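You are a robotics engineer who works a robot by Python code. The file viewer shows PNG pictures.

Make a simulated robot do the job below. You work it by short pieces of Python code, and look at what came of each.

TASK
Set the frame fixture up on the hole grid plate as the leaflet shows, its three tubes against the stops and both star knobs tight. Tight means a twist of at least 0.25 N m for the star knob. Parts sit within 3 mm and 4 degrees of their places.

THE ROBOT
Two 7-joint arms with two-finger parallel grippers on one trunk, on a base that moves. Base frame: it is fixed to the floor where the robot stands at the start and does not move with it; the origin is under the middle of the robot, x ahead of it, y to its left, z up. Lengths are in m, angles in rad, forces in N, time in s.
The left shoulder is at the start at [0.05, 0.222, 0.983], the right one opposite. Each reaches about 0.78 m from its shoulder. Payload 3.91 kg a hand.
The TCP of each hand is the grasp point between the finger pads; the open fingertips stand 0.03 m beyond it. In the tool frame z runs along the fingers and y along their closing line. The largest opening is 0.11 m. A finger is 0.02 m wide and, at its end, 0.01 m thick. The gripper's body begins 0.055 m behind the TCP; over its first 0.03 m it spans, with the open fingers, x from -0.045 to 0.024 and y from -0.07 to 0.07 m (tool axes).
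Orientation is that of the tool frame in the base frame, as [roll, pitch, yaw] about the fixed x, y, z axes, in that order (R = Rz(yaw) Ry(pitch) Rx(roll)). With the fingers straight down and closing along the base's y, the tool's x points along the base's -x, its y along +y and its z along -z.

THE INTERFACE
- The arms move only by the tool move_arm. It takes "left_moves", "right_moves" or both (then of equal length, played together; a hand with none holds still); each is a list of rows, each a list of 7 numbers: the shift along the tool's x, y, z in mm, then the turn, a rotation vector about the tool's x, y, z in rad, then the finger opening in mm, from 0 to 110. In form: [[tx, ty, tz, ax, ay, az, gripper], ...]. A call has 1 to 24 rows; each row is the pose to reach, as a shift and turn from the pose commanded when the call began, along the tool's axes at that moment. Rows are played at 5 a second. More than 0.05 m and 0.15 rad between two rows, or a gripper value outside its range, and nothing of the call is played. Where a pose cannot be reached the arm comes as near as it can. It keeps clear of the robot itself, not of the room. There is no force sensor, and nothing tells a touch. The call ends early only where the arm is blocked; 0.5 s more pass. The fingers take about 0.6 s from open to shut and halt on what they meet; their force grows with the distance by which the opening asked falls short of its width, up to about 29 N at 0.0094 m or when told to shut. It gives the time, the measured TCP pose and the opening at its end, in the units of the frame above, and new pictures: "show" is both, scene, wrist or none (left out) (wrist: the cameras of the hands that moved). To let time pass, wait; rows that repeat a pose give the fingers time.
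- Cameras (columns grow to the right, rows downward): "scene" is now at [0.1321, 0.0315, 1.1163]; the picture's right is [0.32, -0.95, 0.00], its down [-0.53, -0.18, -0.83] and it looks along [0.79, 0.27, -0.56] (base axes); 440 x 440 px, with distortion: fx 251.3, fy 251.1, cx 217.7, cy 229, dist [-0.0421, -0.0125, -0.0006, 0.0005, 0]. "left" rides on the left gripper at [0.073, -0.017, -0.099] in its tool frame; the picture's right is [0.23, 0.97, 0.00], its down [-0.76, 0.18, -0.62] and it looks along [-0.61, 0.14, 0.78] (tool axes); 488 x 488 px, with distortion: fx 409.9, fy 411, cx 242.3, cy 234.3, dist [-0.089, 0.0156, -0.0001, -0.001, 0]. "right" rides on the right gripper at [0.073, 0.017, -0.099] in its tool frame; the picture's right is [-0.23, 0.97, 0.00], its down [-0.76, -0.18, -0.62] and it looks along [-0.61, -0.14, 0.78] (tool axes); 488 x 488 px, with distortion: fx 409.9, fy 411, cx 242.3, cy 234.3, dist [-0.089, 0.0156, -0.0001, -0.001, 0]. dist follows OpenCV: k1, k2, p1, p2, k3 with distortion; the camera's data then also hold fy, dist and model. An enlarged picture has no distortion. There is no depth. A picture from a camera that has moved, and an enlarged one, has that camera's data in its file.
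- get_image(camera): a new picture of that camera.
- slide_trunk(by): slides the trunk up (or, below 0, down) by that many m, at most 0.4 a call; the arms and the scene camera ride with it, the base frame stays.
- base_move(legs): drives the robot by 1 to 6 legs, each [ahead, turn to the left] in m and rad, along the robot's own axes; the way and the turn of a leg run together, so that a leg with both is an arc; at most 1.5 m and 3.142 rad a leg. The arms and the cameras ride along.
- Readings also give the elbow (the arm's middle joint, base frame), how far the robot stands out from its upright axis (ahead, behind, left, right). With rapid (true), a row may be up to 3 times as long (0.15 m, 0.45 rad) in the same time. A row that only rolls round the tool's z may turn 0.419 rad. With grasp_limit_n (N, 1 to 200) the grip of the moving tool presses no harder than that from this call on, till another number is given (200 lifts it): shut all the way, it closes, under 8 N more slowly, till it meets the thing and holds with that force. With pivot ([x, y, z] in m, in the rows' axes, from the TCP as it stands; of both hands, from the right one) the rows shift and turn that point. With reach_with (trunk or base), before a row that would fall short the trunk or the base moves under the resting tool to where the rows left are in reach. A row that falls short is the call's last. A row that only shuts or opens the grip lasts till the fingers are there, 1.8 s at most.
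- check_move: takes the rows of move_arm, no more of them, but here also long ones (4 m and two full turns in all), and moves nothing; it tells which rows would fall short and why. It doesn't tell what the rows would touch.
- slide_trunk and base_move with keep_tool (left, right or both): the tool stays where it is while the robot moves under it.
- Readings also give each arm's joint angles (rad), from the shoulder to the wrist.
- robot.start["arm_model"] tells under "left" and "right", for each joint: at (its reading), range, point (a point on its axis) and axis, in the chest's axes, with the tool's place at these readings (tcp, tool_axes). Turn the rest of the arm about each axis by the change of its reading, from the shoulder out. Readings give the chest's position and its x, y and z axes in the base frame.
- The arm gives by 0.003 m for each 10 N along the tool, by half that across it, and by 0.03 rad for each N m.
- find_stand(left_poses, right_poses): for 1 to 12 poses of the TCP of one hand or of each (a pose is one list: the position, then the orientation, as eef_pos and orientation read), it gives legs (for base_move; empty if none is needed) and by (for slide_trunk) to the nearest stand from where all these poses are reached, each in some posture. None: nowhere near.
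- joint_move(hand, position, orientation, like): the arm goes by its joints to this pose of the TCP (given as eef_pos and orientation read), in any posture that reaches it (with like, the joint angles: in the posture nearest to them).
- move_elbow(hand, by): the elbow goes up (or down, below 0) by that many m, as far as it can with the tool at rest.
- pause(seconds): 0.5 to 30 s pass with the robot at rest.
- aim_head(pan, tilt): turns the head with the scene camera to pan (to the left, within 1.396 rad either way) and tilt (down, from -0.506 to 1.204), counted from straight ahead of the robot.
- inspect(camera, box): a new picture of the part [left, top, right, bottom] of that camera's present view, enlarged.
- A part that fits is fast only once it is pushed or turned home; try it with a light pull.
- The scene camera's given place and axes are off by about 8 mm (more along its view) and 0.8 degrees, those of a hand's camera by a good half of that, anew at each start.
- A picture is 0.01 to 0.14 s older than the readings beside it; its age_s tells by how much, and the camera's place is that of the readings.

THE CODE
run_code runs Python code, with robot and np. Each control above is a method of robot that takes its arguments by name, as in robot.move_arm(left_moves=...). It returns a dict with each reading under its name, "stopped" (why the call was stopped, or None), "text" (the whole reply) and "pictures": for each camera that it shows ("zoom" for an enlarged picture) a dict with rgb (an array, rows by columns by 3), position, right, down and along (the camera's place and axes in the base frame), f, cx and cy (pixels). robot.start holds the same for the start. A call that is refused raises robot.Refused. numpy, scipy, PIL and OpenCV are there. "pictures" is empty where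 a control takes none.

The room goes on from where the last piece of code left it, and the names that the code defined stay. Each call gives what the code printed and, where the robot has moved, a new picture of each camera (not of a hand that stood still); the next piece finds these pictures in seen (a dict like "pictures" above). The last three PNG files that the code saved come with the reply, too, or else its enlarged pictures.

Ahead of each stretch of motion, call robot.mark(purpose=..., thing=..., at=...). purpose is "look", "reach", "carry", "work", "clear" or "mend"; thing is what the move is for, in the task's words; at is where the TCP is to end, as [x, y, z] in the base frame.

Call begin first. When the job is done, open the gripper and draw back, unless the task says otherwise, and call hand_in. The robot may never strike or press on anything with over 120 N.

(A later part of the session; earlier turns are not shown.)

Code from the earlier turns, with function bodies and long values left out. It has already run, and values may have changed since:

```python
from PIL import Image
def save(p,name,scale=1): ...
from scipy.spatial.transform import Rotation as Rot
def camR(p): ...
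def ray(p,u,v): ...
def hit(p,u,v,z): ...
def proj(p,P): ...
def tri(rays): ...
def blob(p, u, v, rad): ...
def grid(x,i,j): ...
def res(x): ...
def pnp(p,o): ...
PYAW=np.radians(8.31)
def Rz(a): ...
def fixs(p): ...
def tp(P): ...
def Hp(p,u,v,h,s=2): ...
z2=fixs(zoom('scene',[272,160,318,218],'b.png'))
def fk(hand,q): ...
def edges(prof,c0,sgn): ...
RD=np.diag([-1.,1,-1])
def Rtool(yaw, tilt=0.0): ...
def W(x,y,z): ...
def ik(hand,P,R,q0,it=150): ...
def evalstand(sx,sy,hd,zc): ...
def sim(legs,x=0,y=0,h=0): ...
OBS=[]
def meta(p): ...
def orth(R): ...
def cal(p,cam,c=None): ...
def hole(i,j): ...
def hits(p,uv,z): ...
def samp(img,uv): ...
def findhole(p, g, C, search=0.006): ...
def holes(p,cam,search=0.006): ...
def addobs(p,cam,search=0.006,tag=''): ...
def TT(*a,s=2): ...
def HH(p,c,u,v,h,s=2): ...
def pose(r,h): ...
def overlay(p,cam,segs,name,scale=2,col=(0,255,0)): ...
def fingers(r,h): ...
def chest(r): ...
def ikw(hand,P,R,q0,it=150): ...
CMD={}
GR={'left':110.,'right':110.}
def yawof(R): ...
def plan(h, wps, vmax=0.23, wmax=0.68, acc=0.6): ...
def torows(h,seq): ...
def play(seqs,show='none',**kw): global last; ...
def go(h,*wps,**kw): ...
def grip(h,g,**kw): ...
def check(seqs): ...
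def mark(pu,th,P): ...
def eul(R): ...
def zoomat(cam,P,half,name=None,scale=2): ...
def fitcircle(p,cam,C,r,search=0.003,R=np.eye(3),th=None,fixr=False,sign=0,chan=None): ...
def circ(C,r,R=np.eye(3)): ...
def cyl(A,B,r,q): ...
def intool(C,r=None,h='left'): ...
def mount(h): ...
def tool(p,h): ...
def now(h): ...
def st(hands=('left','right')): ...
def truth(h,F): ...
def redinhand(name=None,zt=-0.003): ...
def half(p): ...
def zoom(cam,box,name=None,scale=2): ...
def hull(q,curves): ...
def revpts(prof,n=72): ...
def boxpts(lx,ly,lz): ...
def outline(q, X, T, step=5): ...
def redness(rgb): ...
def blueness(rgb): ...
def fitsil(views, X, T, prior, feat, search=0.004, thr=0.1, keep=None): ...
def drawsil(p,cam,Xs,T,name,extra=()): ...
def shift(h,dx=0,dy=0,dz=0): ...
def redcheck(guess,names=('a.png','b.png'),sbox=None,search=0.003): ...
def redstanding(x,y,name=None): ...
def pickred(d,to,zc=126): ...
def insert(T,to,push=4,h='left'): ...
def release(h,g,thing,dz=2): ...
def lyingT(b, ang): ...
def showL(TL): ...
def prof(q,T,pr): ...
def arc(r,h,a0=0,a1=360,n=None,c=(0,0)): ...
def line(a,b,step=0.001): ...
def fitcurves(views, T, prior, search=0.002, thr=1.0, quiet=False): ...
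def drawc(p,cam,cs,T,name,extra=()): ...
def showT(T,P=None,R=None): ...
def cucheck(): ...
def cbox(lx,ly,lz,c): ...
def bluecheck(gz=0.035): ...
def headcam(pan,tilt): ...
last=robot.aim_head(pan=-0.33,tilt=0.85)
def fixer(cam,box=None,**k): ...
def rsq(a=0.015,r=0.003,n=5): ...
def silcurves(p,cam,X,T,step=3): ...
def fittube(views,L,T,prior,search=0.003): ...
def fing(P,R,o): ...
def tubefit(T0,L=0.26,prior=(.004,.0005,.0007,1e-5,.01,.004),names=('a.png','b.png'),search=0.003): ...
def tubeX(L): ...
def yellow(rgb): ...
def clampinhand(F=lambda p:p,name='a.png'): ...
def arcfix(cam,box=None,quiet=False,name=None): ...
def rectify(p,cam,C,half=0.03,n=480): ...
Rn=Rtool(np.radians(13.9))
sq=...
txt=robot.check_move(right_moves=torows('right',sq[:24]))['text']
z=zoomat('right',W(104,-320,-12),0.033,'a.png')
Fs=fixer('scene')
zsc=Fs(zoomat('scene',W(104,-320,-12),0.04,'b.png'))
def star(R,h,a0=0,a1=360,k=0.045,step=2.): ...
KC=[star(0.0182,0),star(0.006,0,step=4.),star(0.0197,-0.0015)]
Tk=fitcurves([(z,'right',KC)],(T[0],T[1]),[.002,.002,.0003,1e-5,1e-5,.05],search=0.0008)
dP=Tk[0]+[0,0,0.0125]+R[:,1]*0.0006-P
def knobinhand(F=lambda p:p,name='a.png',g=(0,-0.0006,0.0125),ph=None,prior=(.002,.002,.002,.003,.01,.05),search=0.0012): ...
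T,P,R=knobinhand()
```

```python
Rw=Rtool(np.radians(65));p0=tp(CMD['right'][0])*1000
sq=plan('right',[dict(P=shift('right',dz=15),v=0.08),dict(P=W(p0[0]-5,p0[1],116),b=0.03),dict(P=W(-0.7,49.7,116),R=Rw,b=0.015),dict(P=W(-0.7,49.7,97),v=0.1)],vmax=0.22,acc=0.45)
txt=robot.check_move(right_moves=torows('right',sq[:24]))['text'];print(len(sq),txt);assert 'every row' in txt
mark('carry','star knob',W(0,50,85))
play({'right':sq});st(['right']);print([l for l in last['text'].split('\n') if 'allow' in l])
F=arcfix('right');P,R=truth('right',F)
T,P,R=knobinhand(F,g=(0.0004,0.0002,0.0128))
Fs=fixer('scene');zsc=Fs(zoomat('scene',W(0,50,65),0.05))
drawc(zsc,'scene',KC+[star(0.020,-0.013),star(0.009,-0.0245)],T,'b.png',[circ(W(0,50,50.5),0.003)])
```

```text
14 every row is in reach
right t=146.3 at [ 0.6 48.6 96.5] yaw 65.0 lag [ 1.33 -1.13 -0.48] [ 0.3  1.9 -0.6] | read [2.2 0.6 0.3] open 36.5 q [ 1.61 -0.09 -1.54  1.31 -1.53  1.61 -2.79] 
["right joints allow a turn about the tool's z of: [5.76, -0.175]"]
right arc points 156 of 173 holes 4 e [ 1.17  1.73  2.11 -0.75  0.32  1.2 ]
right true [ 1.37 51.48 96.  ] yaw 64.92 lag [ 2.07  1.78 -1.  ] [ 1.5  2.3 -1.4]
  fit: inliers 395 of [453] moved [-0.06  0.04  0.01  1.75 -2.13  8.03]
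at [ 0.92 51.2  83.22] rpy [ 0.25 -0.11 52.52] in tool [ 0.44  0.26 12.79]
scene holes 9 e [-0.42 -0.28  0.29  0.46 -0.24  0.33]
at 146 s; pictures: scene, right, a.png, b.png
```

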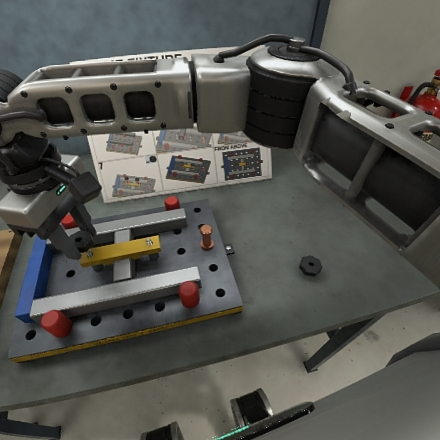

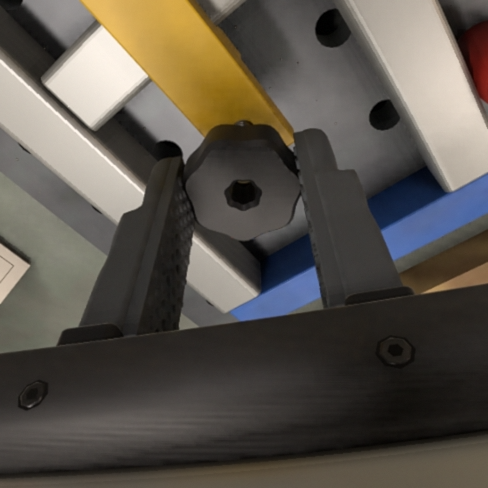

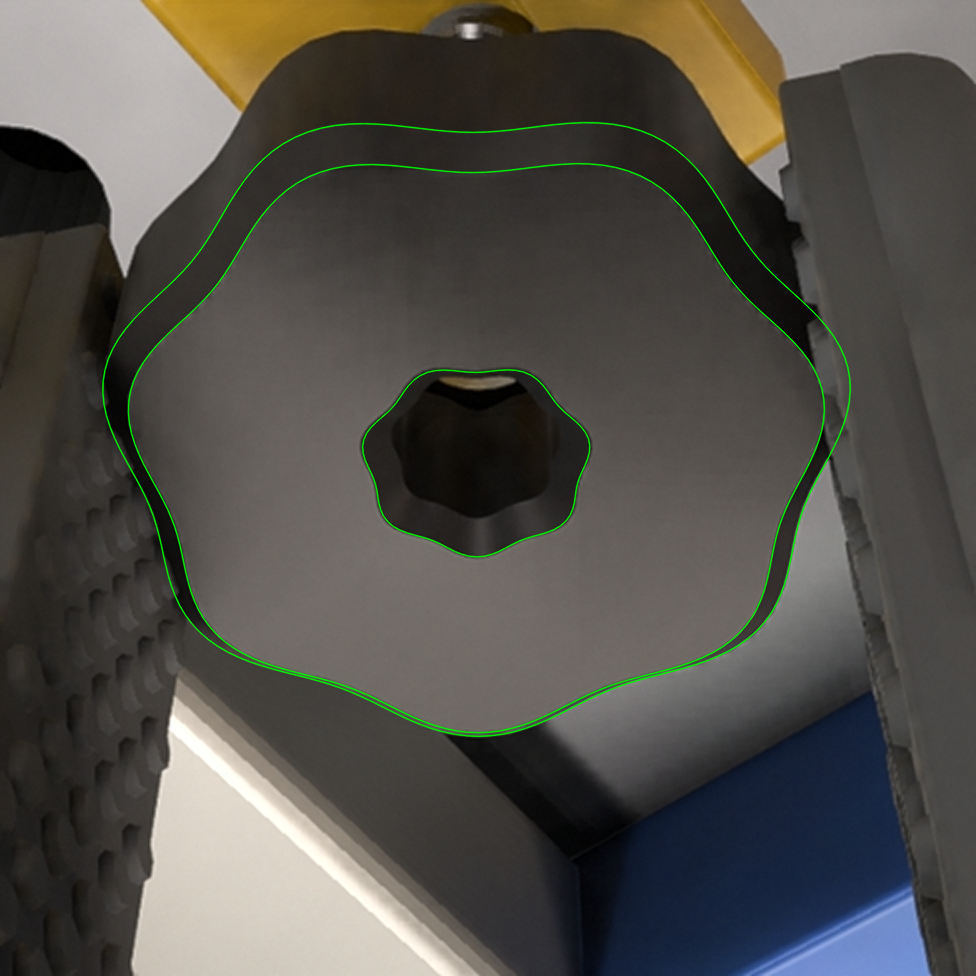

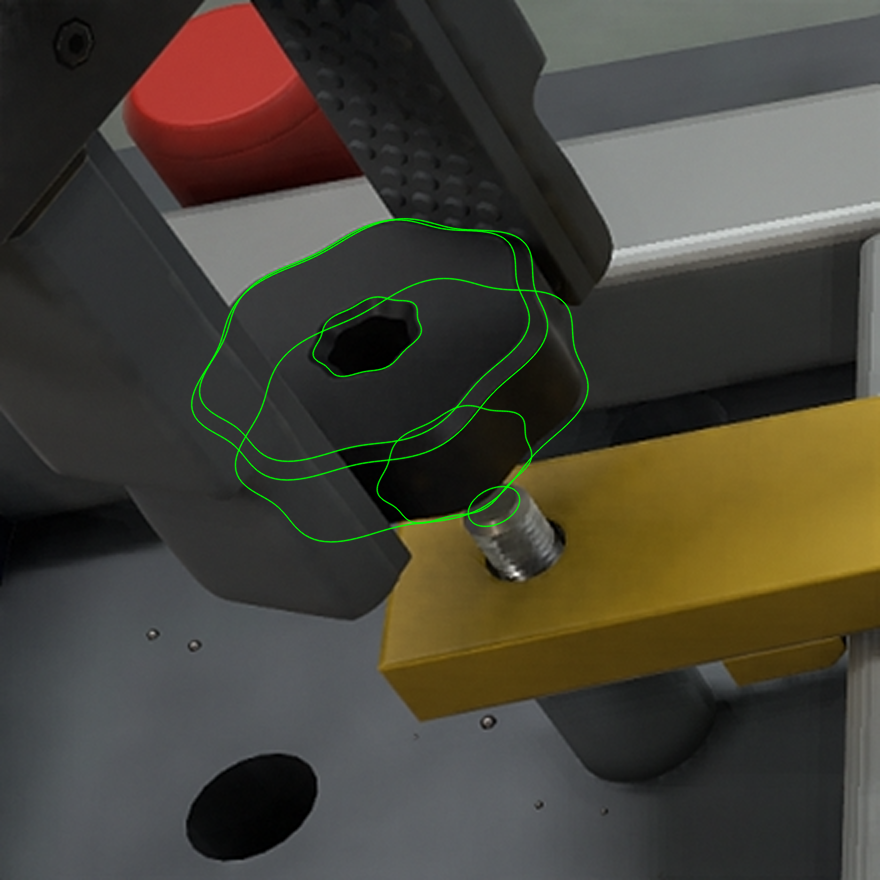

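```python
go('right',dict(P=shift('right',-0.8,-1.35,-5),v=0.025),dict(P=shift('right',-0.8,-1.35,-12.5),v=0.012));st(['right'])
F=arcfix('right');P,R=truth('right',F)
T,P,R=knobinhand(F,g=(0.0004,0.0002,0.0128))
Fs=fixer('scene');zsc=Fs(zoomat('scene',W(0,50,60),0.05))
drawc(zsc,'scene',KC,T,'b.png')
```

```text
right t=147.4 at [-0.6 47.5 84.6] yaw 64.8 lag [ 0.92 -0.81  0.14] [-2.4 -1.9 -2.8] | read [ 2.  -1.8  1.8] open 36.6 q [ 1.59 -0.08 -1.56  1.33 -1.55  1.59 -2.78] 
right arc points 141 of 157 holes 4 e [ 0.84  0.86  2.03 -0.74  0.29  0.77]
right true [-0.02 49.66 83.64] yaw 64.81 lag [ 1.48  1.31 -0.86] [-1.4 -1.8 -3.3]
  fit: inliers 407 of [453] moved [-0.05  0.04 -0.04  1.05 -4.63  7.15]
at [-0.41 49.35 70.8 ] rpy [-0.07 -0.26 52.36] in tool [ 0.44  0.25 12.84]
scene holes 9 e [-0.37 -0.24  0.21  0.36 -0.22  0.28]
at 147 s; pictures: scene, right, a.png, b.png
```

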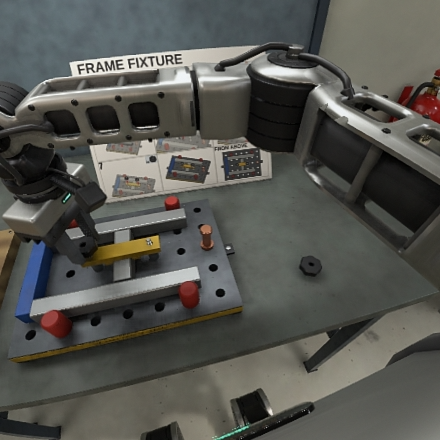

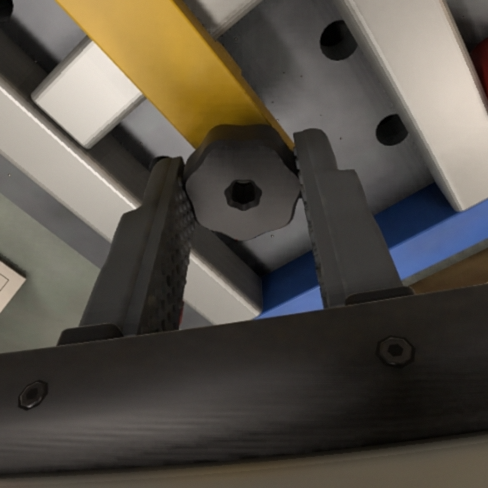

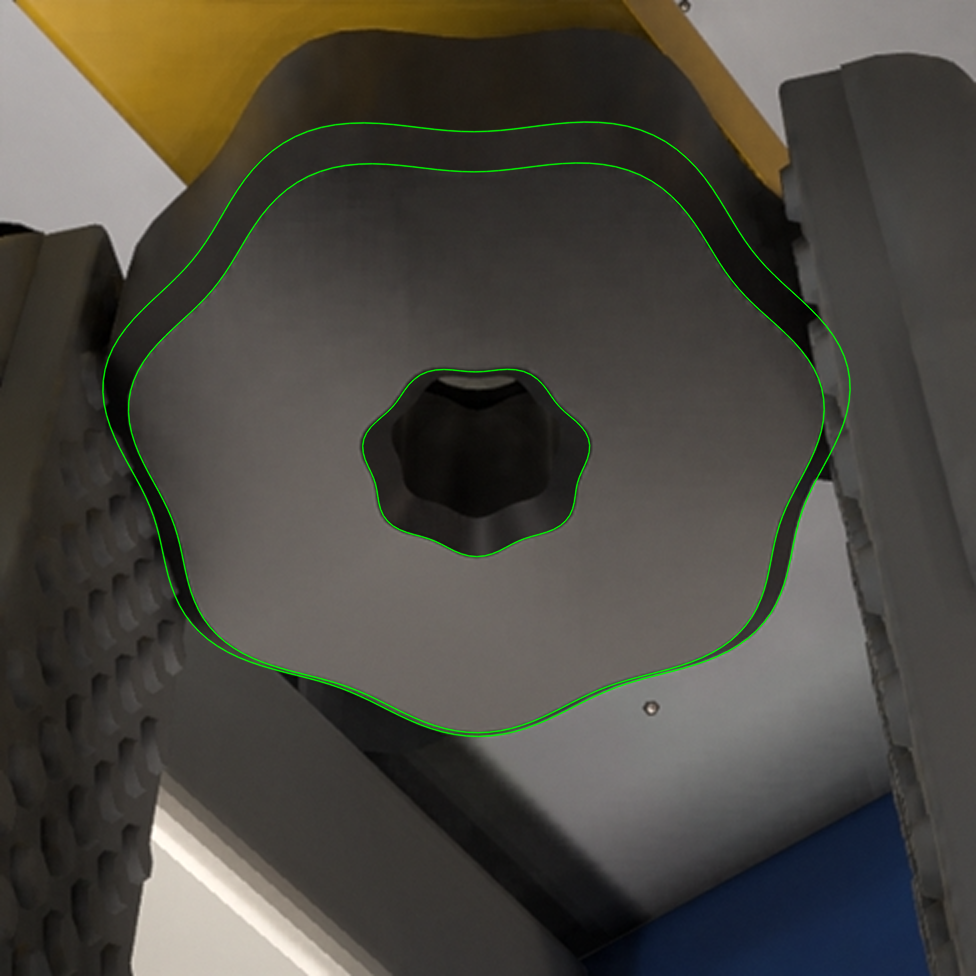

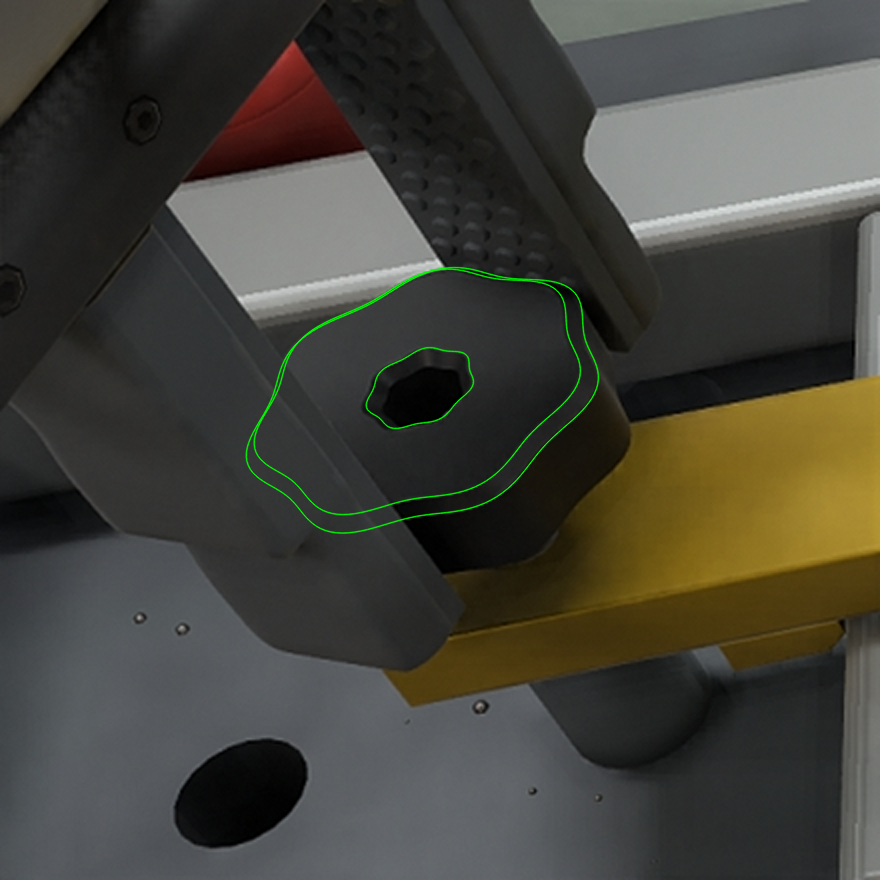

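```python
go('right',dict(P=shift('right',0.1,0.3,-3),v=0.012));st(['right'])
F=arcfix('right');P,R=truth('right',F)
T,P,R=knobinhand(F,name=None,g=(0.0004,0.0002,0.0128))
def knobscene(y,z0,ph,name='b.png',quiet=False):
    Fs=fixer('scene',quiet=True);zsc=Fs(zoomat('scene',W(0,y,58),0.04))
    T=fitcurves([(zsc,'scene',KC)],(W(0,y,z0),Rz(PYAW+ph)),[.0001,.0001,.002,1e-5,1e-5,.05],search=0.001);showT(T)
    if name: drawc(zsc,'scene',KC,T,name)
    return T
def phase(T): return Rot.from_matrix(Rz(PYAW).T@T[1]).as_euler('xyz')[2]
_=knobscene(50,tp(T[0])[2]*1000,phase(T))
```

```text
right t=148.0 at [-0.6 47.4 84.6] yaw 64.9 lag [ 0.81 -1.21  3.06] [-1.5 -1.2 -2.5] | read [ 1.9 -2.1  4.8] open 36.5 q [ 1.59 -0.08 -1.56  1.33 -1.55  1.59 -2.78] 
right arc points 141 of 156 holes 4 e [ 0.83  0.95  2.04 -0.73  0.32  0.38]
right true [ 0.02 49.61 83.61] yaw 64.85 lag [1.42 0.96 2.11] [-0.6 -1.3 -2.6]
  fit: inliers 410 of [453] moved [-0.05  0.05 -0.03  0.95 -4.4   6.76]
at [-0.38 49.32 70.78] rpy [-0.03 -0.27 52.38] in tool [ 0.44  0.26 12.83]
  fit: inliers 290 of [453] moved [-0.14 -0.14 -0.67 -0.   -0.   -2.11]
at [ 0.02 49.8  70.11] rpy [-0.   -0.   52.26]
at 148 s; pictures: scene, b.png
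```

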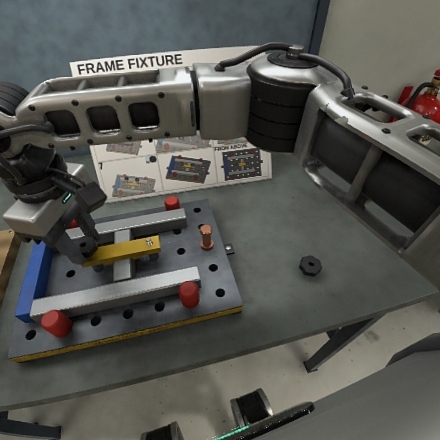

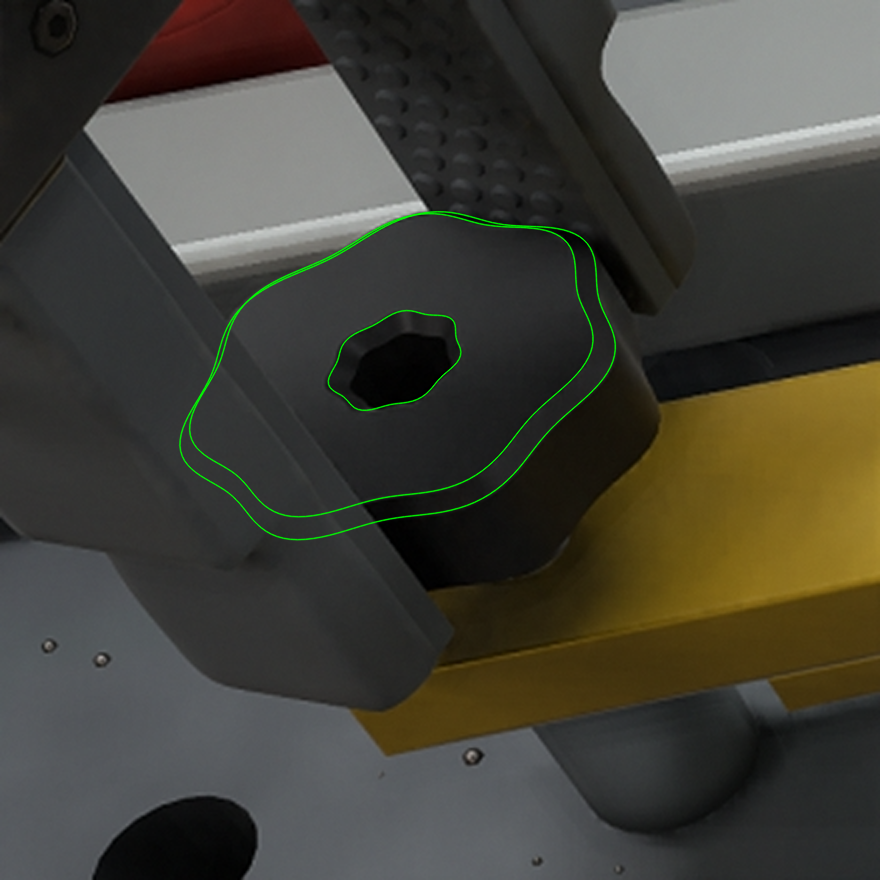

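```python
def rollrows(th,g,mx=0.415):
    n=int(np.ceil(abs(th)/mx+0.8));w=np.ones(n);w[0]=w[-1]=0.6
    if n<3: w[:]=1
    a=np.cumsum(w)/w.sum()*th;assert np.abs(np.diff(np.r_[0,a])).max()<=0.4185
    return [[0,0,0,0,0,float(x),g] for x in a]
def roll(h,th,g,pre=(),post=(),**kw):
    global last
    rows=[[0,0,0,0,0,0,x] for x in pre]+rollrows(th,g)+[[0,0,0,0,0,float(th),x] for x in post]
    last=robot.move_arm(**{h+'_moves':rows},**kw)
    CMD[h]=(CMD[h][0],CMD[h][1]@Rz(th));GR[h]=rows[-1][6]
    if last['stopped'] or 'short' in last['text']: print(last['text']);raise RuntimeError('stopped')
ST=6*2*np.pi/7
print(robot.check_move(right_moves=rollrows(ST,0))['text'])
mark('work','star knob',W(0,50,82))
roll('right',ST,0);st(['right'])
F=arcfix('right');P,R=truth('right',F)
T,P,R=knobinhand(F,name='a.png',g=(0.0004,0.0002,0.0128))
_=knobscene(50,tp(T[0])[2]*1000-0.5,phase(T))
```

```text
every row is in reach
right t=151.4 at [ 0.5 48.2 82.7] yaw 116.3 lag [ 1.85 -0.46  1.25] [-1.  -4.6 -2.2] | read [ 1.3 -0.8  0.8] open 36.5 q [ 1.64 -0.08 -1.62  1.33 -1.5   1.54  2.61] 
right arc points 274 of 316 holes 7 e [-0.06  1.12  1.22 -0.05  0.13 -1.62]
right true [ 0.13 49.8  82.49] yaw 116.38 lag [1.53 1.15 0.99] [-0.7 -5.5 -0.8]
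  fit: inliers 393 of [453] moved [-0.15  0.04  0.06  1.1  -1.34  8.33]
at [ 0.19 49.19 69.75] rpy [ -0.23   0.04 104.  ] in tool [ 0.53  0.27 12.74]
  fit: inliers 190 of [453] moved [-0.01  0.06 -0.55 -0.   -0.   -5.22]
at [-0.06 49.98 68.71] rpy [ -0.   -0.  103.7]
at 151 s; pictures: scene, right, a.png, b.png
```

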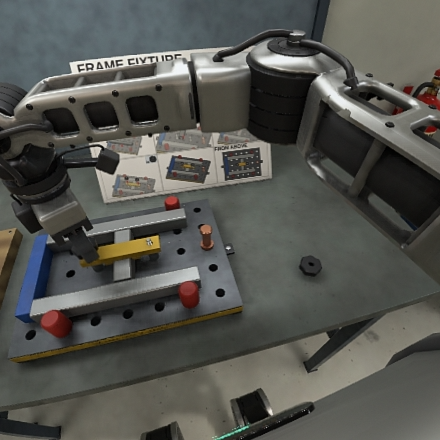

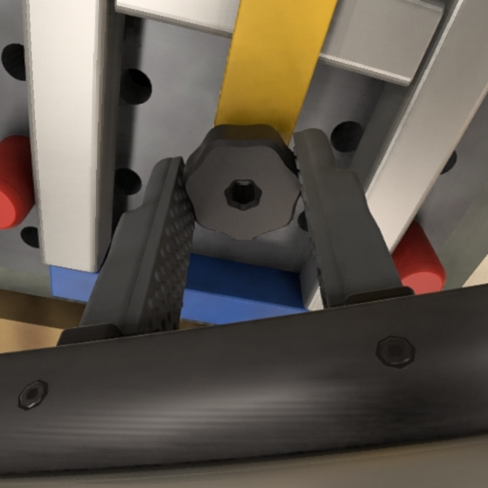

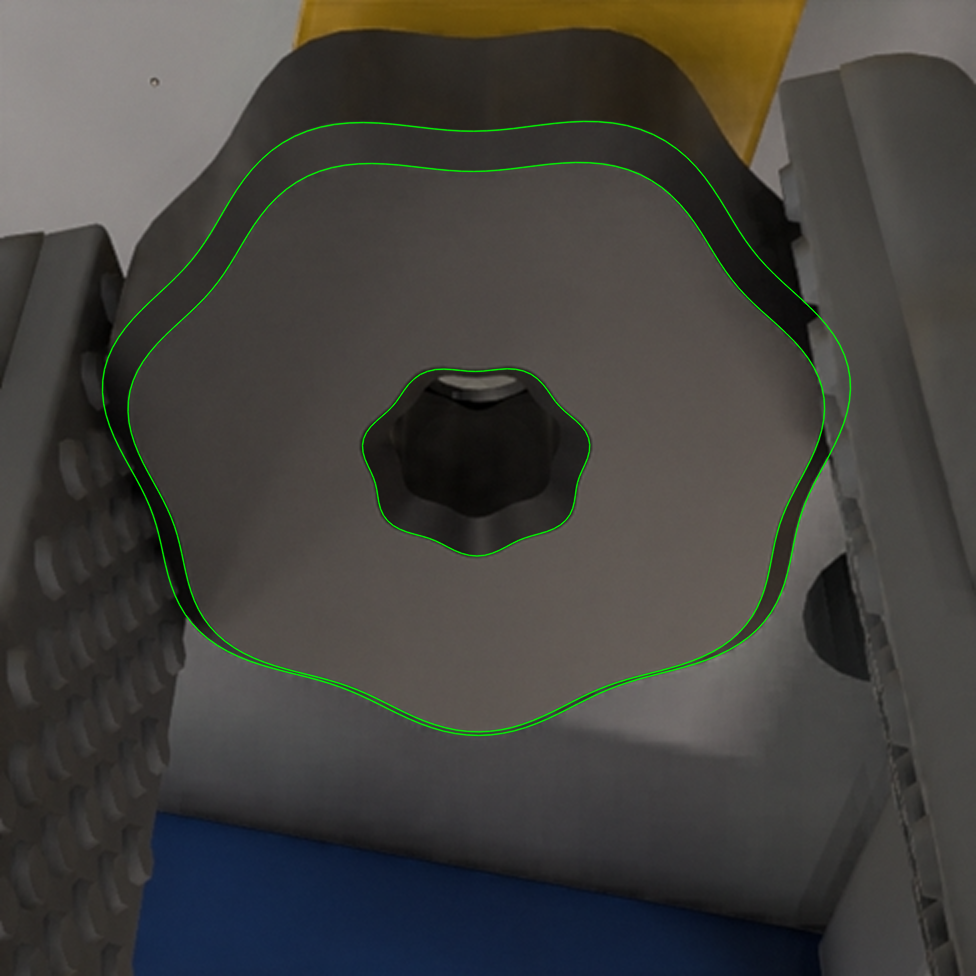

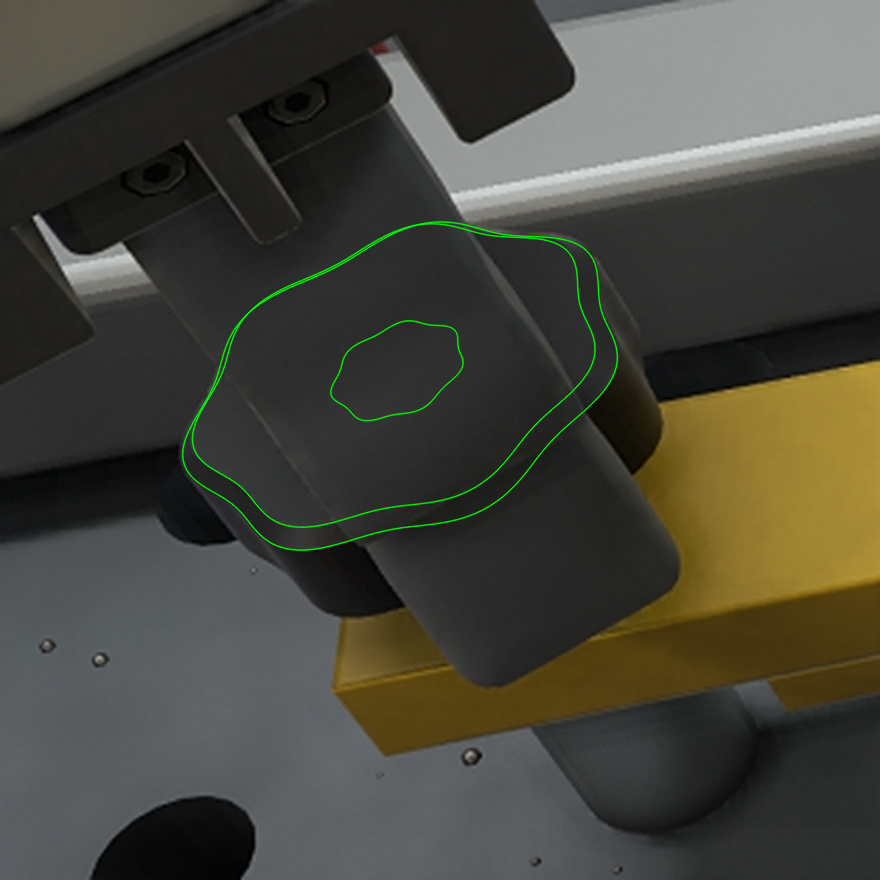

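```python
ob=[o for o in OBS if o['cam']=='scene'][0]
z2c=dict(z2)
for k in('position','right','down','along'): z2c[k]=ob['p'][k]
z2c=cal(half(z2c),'scene',ob['e']);z2c['rgb']=np.clip((np.asarray(z2['rgb'])/255.)**0.5*255,0,255).astype(np.uint8)
Tq=fitcurves([(z2c,'scene',KC)],(W(103.9,-319.7,-4.5),Rz(PYAW+np.radians(2.4))),[.001,.001,.002,1e-5,1e-5,.02],search=0.0015);showT(Tq)
q=cal(z2c,'scene');uv=proj(q,Tq[0]+[0,0,-0.012])[0].round().astype(int);a,b=uv[0]-70,uv[1]-70
zz=dict(z2c);zz['rgb']=z2c['rgb'][b:b+140,a:a+140];zz['cx']-=a;zz['cy']-=b
overlay(zz,'scene',[c_@Tq[1].T+Tq[0] for c_ in[KC[0],star(0.009,-0.024,100,260)[::1],star(0.009,-0.022,160,200)]],'a.png',scale=6)
save(zz,'b.png',6)
```

```text
fit: inliers 308 of [453] moved [-1.42  0.48  0.58 -0.   -0.    4.06]
at [ 102.46 -319.28   -3.92] rpy [-0.   -0.    2.63]
at 151 s; pictures: a.png, b.png
```

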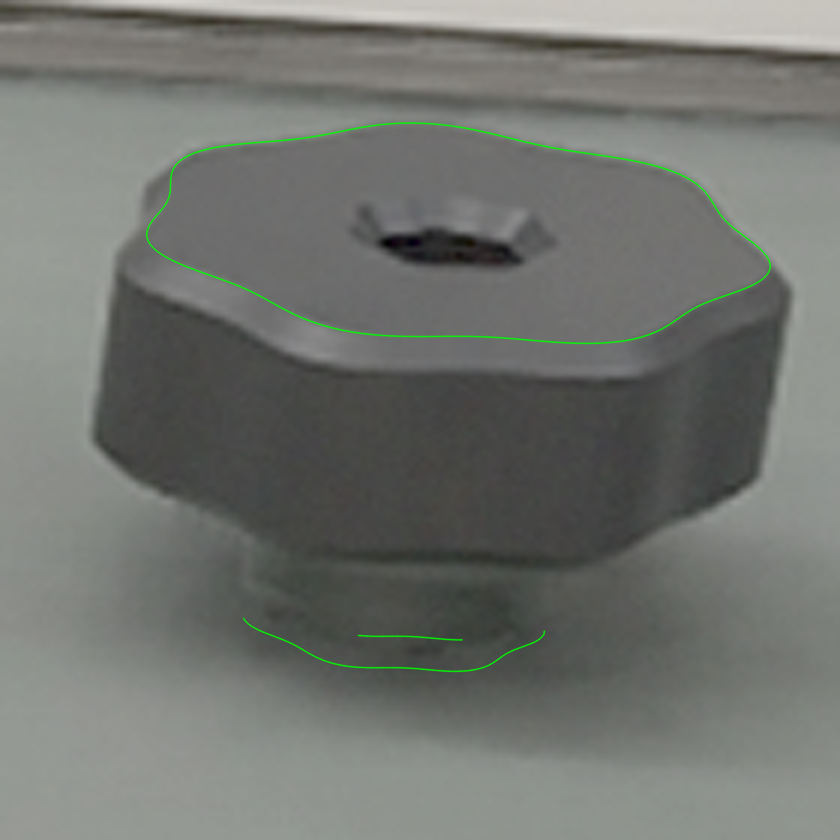

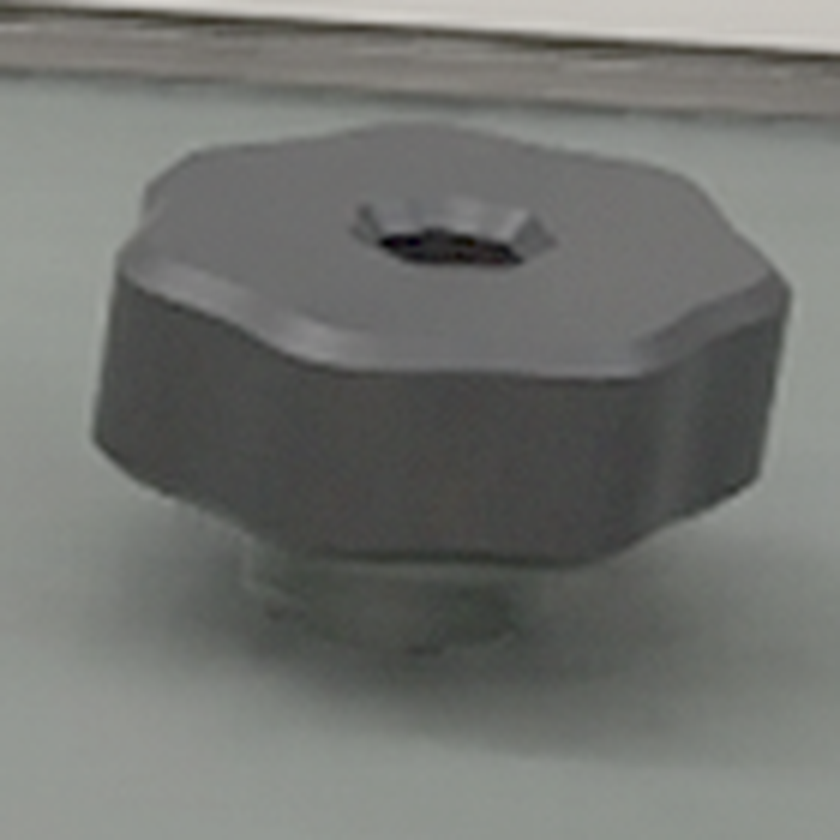

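```python
def stroke(th=ST,back=ST):
    roll('right',-back,48,pre=[48],post=[0]);print(' regrip',last['right_opening']);assert 0.035<last['right_opening']<0.040
    roll('right',th,0)
def knobstate(y,name='a.png',ph=None,g=(0.0004,0.0002,0.0125)):
    F=arcfix('right',quiet=True);P,R=truth('right',F)
    return knobinhand(F,name=name,g=g,ph=ph,prior=(.002,.002,.002,.003,.005,.1),search=0.002)
mark('work','star knob',W(0,50,81))
stroke();T,P,R=knobstate(50,None,g=(0.0004,0.0002,0.011))
stroke();T,P,R=knobstate(50,g=(0.0004,0.0002,0.012));st(['right'])
def clampscene(name='b.png'):
    Fs=fixer('scene',quiet=True);zsc=Fs(zoomat('scene',W(0,0,45),0.085))
    cs=[line([-.04,.014,0],[.064,.014,0]),line([-.066,.014,-.012],[-.032,.014,-.012]),line([.032,.014,-.012],[.066,.014,-.012]),line([-.066,.014,0],[-.04,.014,0]),line([-.03,-.014,0],[.025,-.014,0]),line([-.066,-.013,0],[-.066,.013,0]),line([.066,.014,0],[.066,.014,-.012]),line([-.066,.014,0],[-.066,.014,-.012])]
    T=fitcurves([(zsc,'scene',cs)],(W(0,0,42),Rz(PYAW+np.pi/2)),[.001,.001,.0003,1e-5,.03,.003],search=0.002);showT(T)
    if name: drawc(zsc,'scene',cs,T,name)
    return T
_=clampscene()
```

```text
regrip 0.0365
right true [ 0.18 49.95 79.02] yaw 116.30 lag [ 1.58  1.3  -2.48] [-1.7 -2.8 -2.3]
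  fit: inliers 401 of [453] moved [-0.19  0.03  0.64  0.77 -0.61  6.84]
at [ 0.23 49.29 68.66] rpy [ -0.09   0.09 103.83] in tool [ 0.58  0.27 10.36]
 regrip 0.0365
right true [ 0.17 49.82 78.36] yaw 116.46 lag [ 1.57  1.17 -3.14] [ 2.1 -3.4  0.6]
  fit: inliers 398 of [453] moved [-0.12  0.03  1.16  1.17  0.17  1.2 ]
at [ 0.2  49.28 67.52] rpy [ -0.15  -0.06 103.67] in tool [ 0.51  0.25 10.84]
right t=166.4 at [ 2.  47.7 78.6] yaw 116.4 lag [ 3.37 -0.93 -2.86] [ 1.4 -3.2 -0. ] | read [ 2.2 -1.2 -2.5] open 36.5 q [ 1.66 -0.08 -1.62  1.33 -1.48  1.53  2.6 ] 
  fit: inliers 269 of [303] moved [-0.71  0.77 -0.05 -0.    0.79 -0.3 ]
at [-0.77 -0.71 41.95] rpy [-0.    0.05 89.98]
at 166 s; pictures: scene, right, a.png, b.png
```

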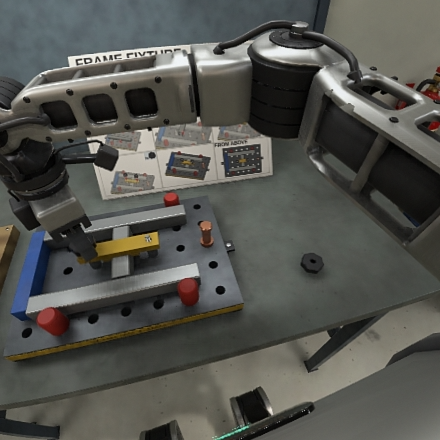

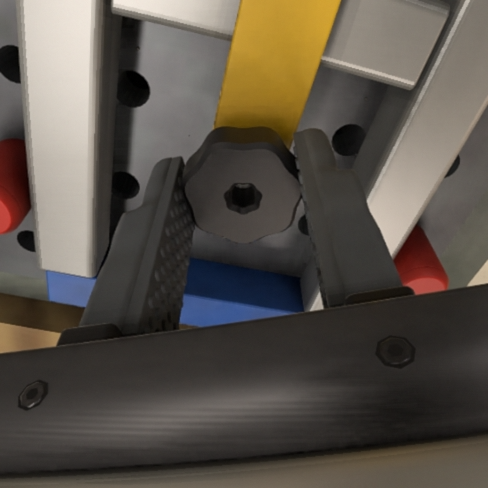

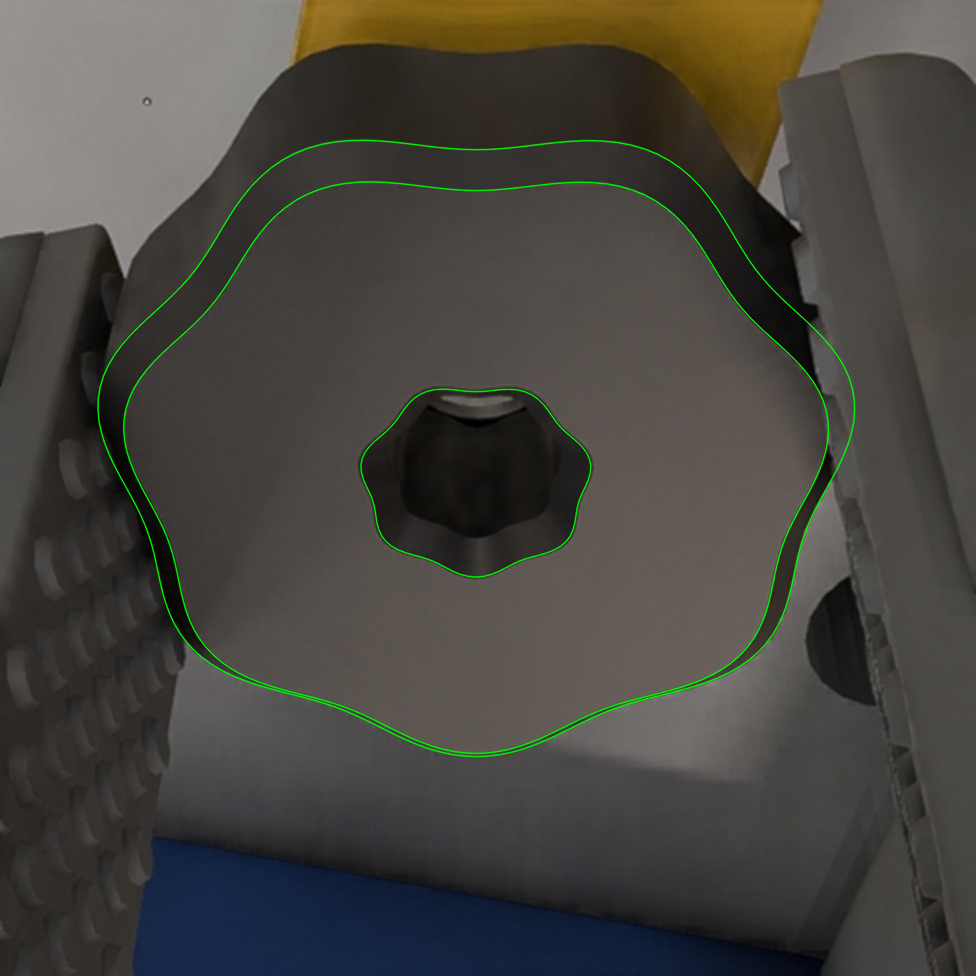

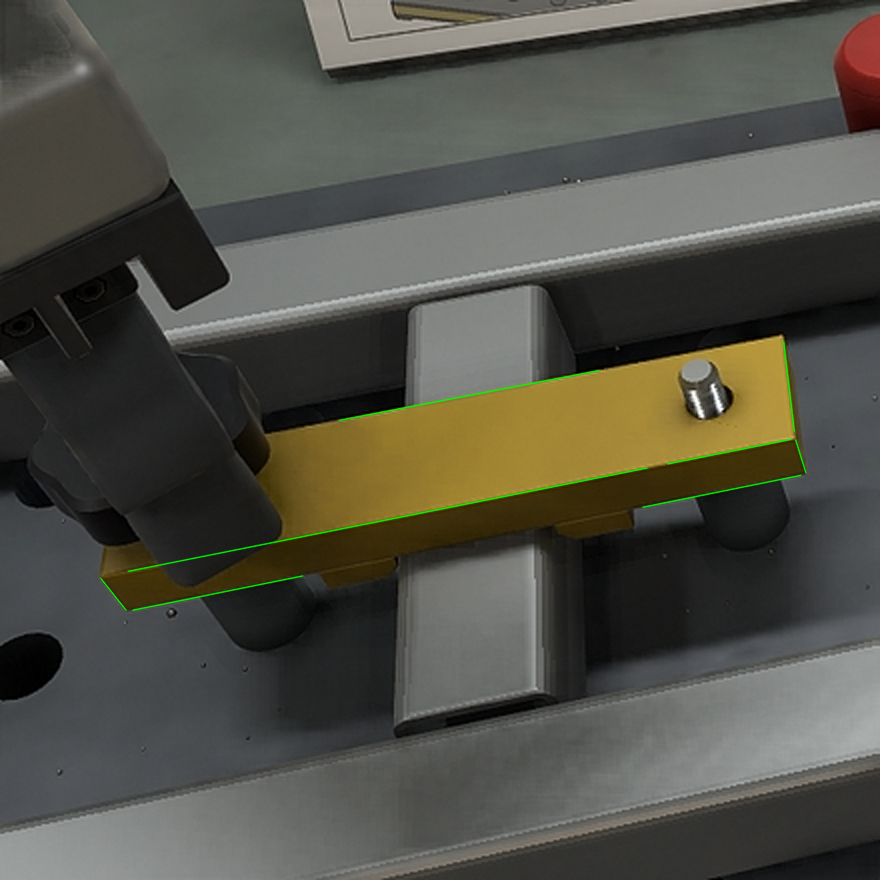

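```python
th=5*2*np.pi/7
stroke(th,th);T,P,R=knobstate(50,g=(0.0004,0.0002,0.012));st(['right'])
_=clampscene()
```

```text
regrip 0.0365
right true [ 0.02 50.26 79.25] yaw 116.50 lag [ 1.42  1.61 -2.25] [-0.4  0.8  1.3]
  fit: inliers 397 of [453] moved [-0.5  -0.04 -0.54 -0.64 -0.71 -3.73]
at [ 0.17 49.33 66.71] rpy [  0.02  -0.03 103.43] in tool [ 0.9   0.28 12.54]
right t=173.3 at [-0.2 47.2 79.8] yaw 116.4 lag [ 1.19 -1.4  -1.69] [-1.7  2.4 -0.2] | read [ 1.8 -0.1 -1.4] open 36.5 q [ 1.66 -0.09 -1.63  1.32 -1.46  1.53  2.6 ] 
  fit: inliers 272 of [303] moved [-0.71  0.73 -0.09 -0.    0.45  0.01]
at [-0.73 -0.71 41.91] rpy [-0.    0.03 90.  ]
at 173 s; pictures: scene, a.png, b.png
```

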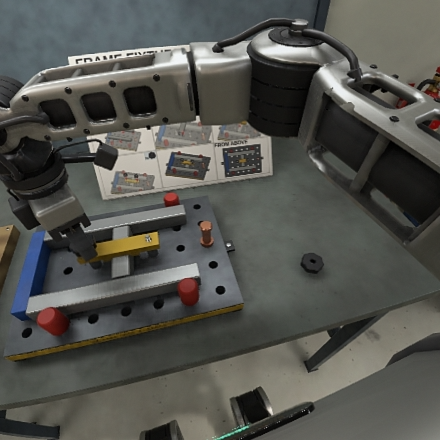

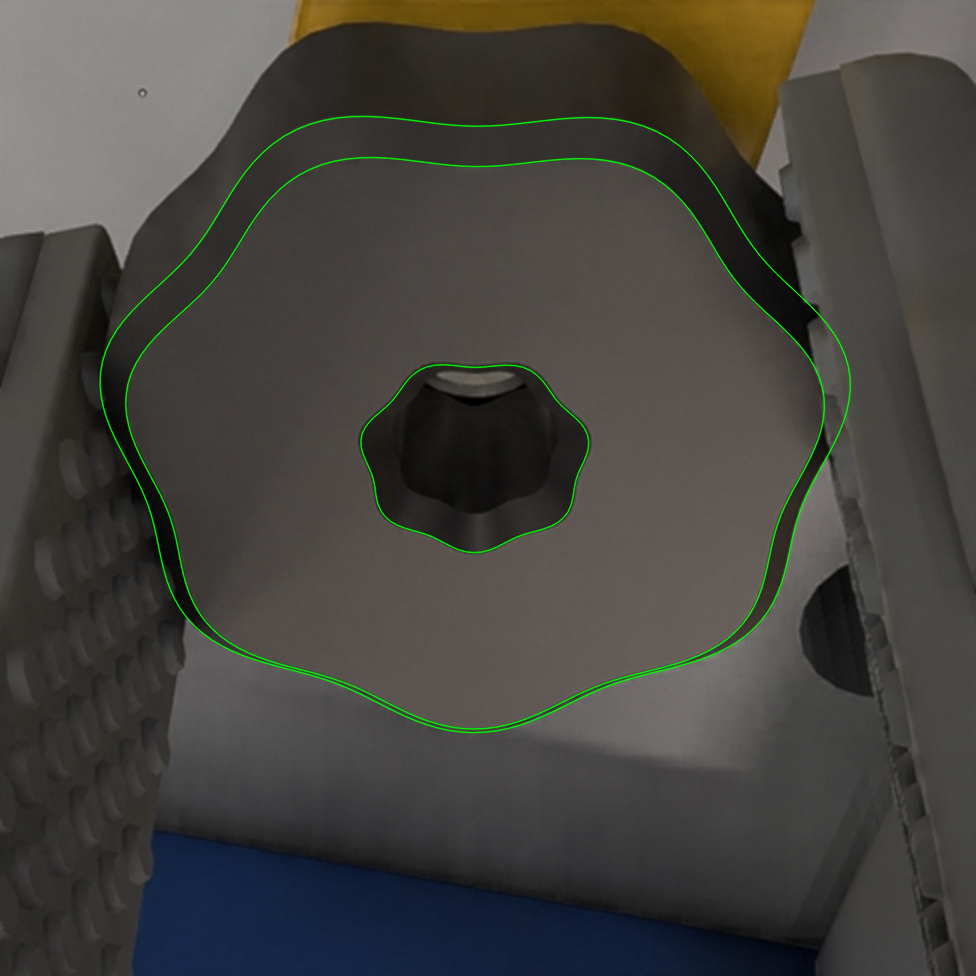

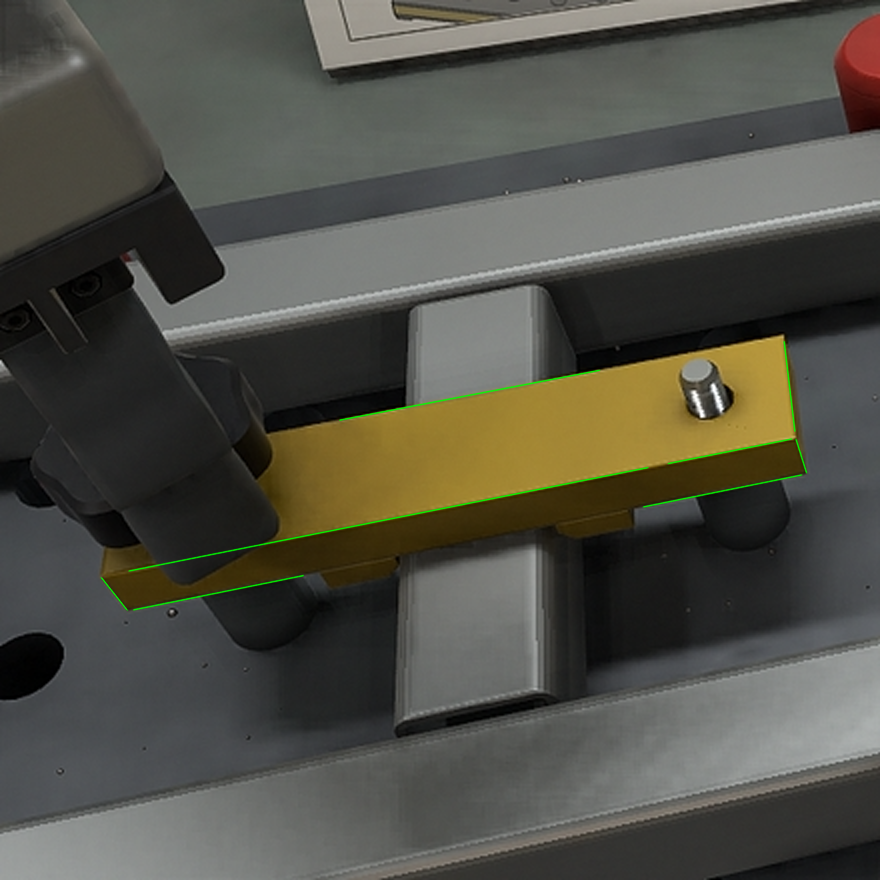

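```python
mark('clear','star knob',shift('right',dz=40))
grip('right',54)
y0=116.4-360;K1=(-83.8,-325.3)
sq=plan('right',[dict(P=shift('right',dz=38),R=Rtool(np.radians(y0+25)),b=0.015),dict(P=W(-40,-140,114),R=Rtool(np.radians(y0+130)),b=0.03),dict(P=W(K1[0]-0.8,K1[1],100),R=Rtool(np.radians(-18)),b=0.025),dict(P=W(K1[0]-0.8,K1[1],48),R=Rtool(np.radians(-12.9)))],vmax=0.2,wmax=1.5,acc=0.45)
txt=robot.check_move(right_moves=torows('right',sq[:24]))['text'];print(len(sq),txt);assert 'every row' in txt and len(sq)<=24
mark('reach','star knob',W(*K1,9))
play({'right':sq},rapid=True);st(['right'])
z=zoomat('right',W(*K1,-12),0.033);P,R=tool(z,'right')
Fs=fixer('scene');zsc=Fs(zoomat('scene',W(*K1,-12),0.04))
Tk=fitcurves([(z,'right',KC)],(W(*K1,-4.3),Rz(PYAW+np.radians(25.7))),[.002,.002,.0007,1e-5,1e-5,.1],search=0.002);showT(Tk,P,R)
drawc(z,'right',KC,Tk,'a.png');drawc(zsc,'scene',KC,Tk,'b.png')
```

```text
16 right hand would fall short: row 12, 13, 14, 15, 16 (row 12: joint 3, 7 at its end (1 is at the shoulder); short by 0.013 m and 2.182 rad; another posture of the arm reaches the last pose; with reach_with the robot looks for a place from which the rows are in reach)
Traceback (most recent call last):
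  File "code89", line 6, in <module>
    txt=robot.check_move(right_moves=torows('right',sq[:24]))['text'];print(len(sq),txt);assert 'every row' in txt and len(sq)<=24
                                                                                                ^^^^^^^^^^^^^^^^^^^^^^^^^^^^^^^^^^
AssertionError
at 174 s; pictures: scene, right
```

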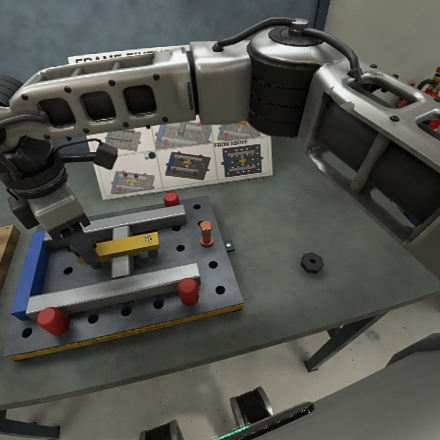

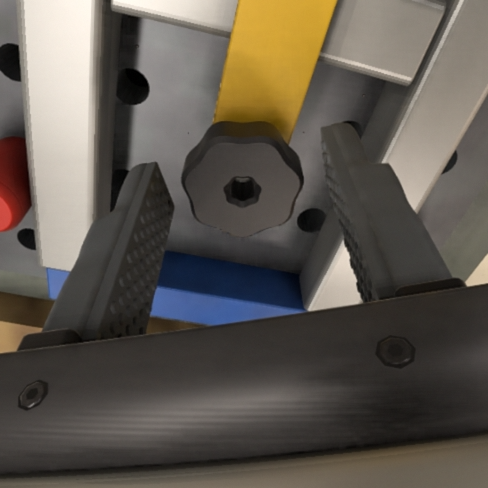

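```python
def torows(h,seq):
    P0,R0=CMD[h];out=[];prev=np.zeros(3)
    for P,R,g in seq:
        v=Rot.from_matrix(R0.T@R).as_rotvec();n=np.linalg.norm(v)
        if n>1e-6: v=min((v*(n+2*np.pi*k)/n for k in(-1,0,1)),key=lambda a:np.linalg.norm(a-prev))
        prev=v;out.append([float(a) for a in np.r_[R0.T@(P-P0)*1000,v,g]])
    return out
rows=torows('right',sq);print(np.array(rows)[:,5].round(2))
txt=robot.check_move(right_moves=rows)['text'];print(len(sq),txt);assert 'every row' in txt and len(sq)<=24
mark('reach','star knob',W(*K1,9))
play({'right':sq},rapid=True);st(['right'])
z=zoomat('right',W(*K1,-12),0.033);P,R=tool(z,'right')
Fs=fixer('scene');zsc=Fs(zoomat('scene',W(*K1,-12),0.04))
Tk=fitcurves([(z,'right',KC)],(W(*K1,-4.3),Rz(PYAW+np.radians(25.7))),[.002,.002,.0007,1e-5,1e-5,.1],search=0.002);showT(Tk,P,R)
drawc(z,'right',KC,Tk,'a.png');drawc(zsc,'scene',KC,Tk,'b.png')
```

```text
[-0.13 -0.39 -0.69 -0.98 -1.28 -1.58 -1.88 -2.18 -2.48 -2.78 -3.08 -3.38 -3.68 -3.95 -4.01 -4.03]
16 every row is in reach
right t=177.4 at [ -83.7 -326.6   46.8] yaw -13.1 lag [ 0.9  -1.26 -1.21] [-0.8 -1.  -4. ] | read [ 0.8 -0.3 -1. ] open 54.7 q [ 1.4   1.32 -1.46  2.4  -1.64  1.57 -1.75] 
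scene holes 9 e [-0.43 -0.28  0.3   0.45 -0.33  0.31]
  fit: inliers 399 of [453] moved [ -1.55  -0.95   0.12  -0.    -0.   -13.68]
at [ -84.79 -326.83   -4.18] rpy [-0.   -0.   24.92] in tool [ 1.06 -0.48 50.97]
at 177 s; pictures: scene, right, a.png, b.png
```

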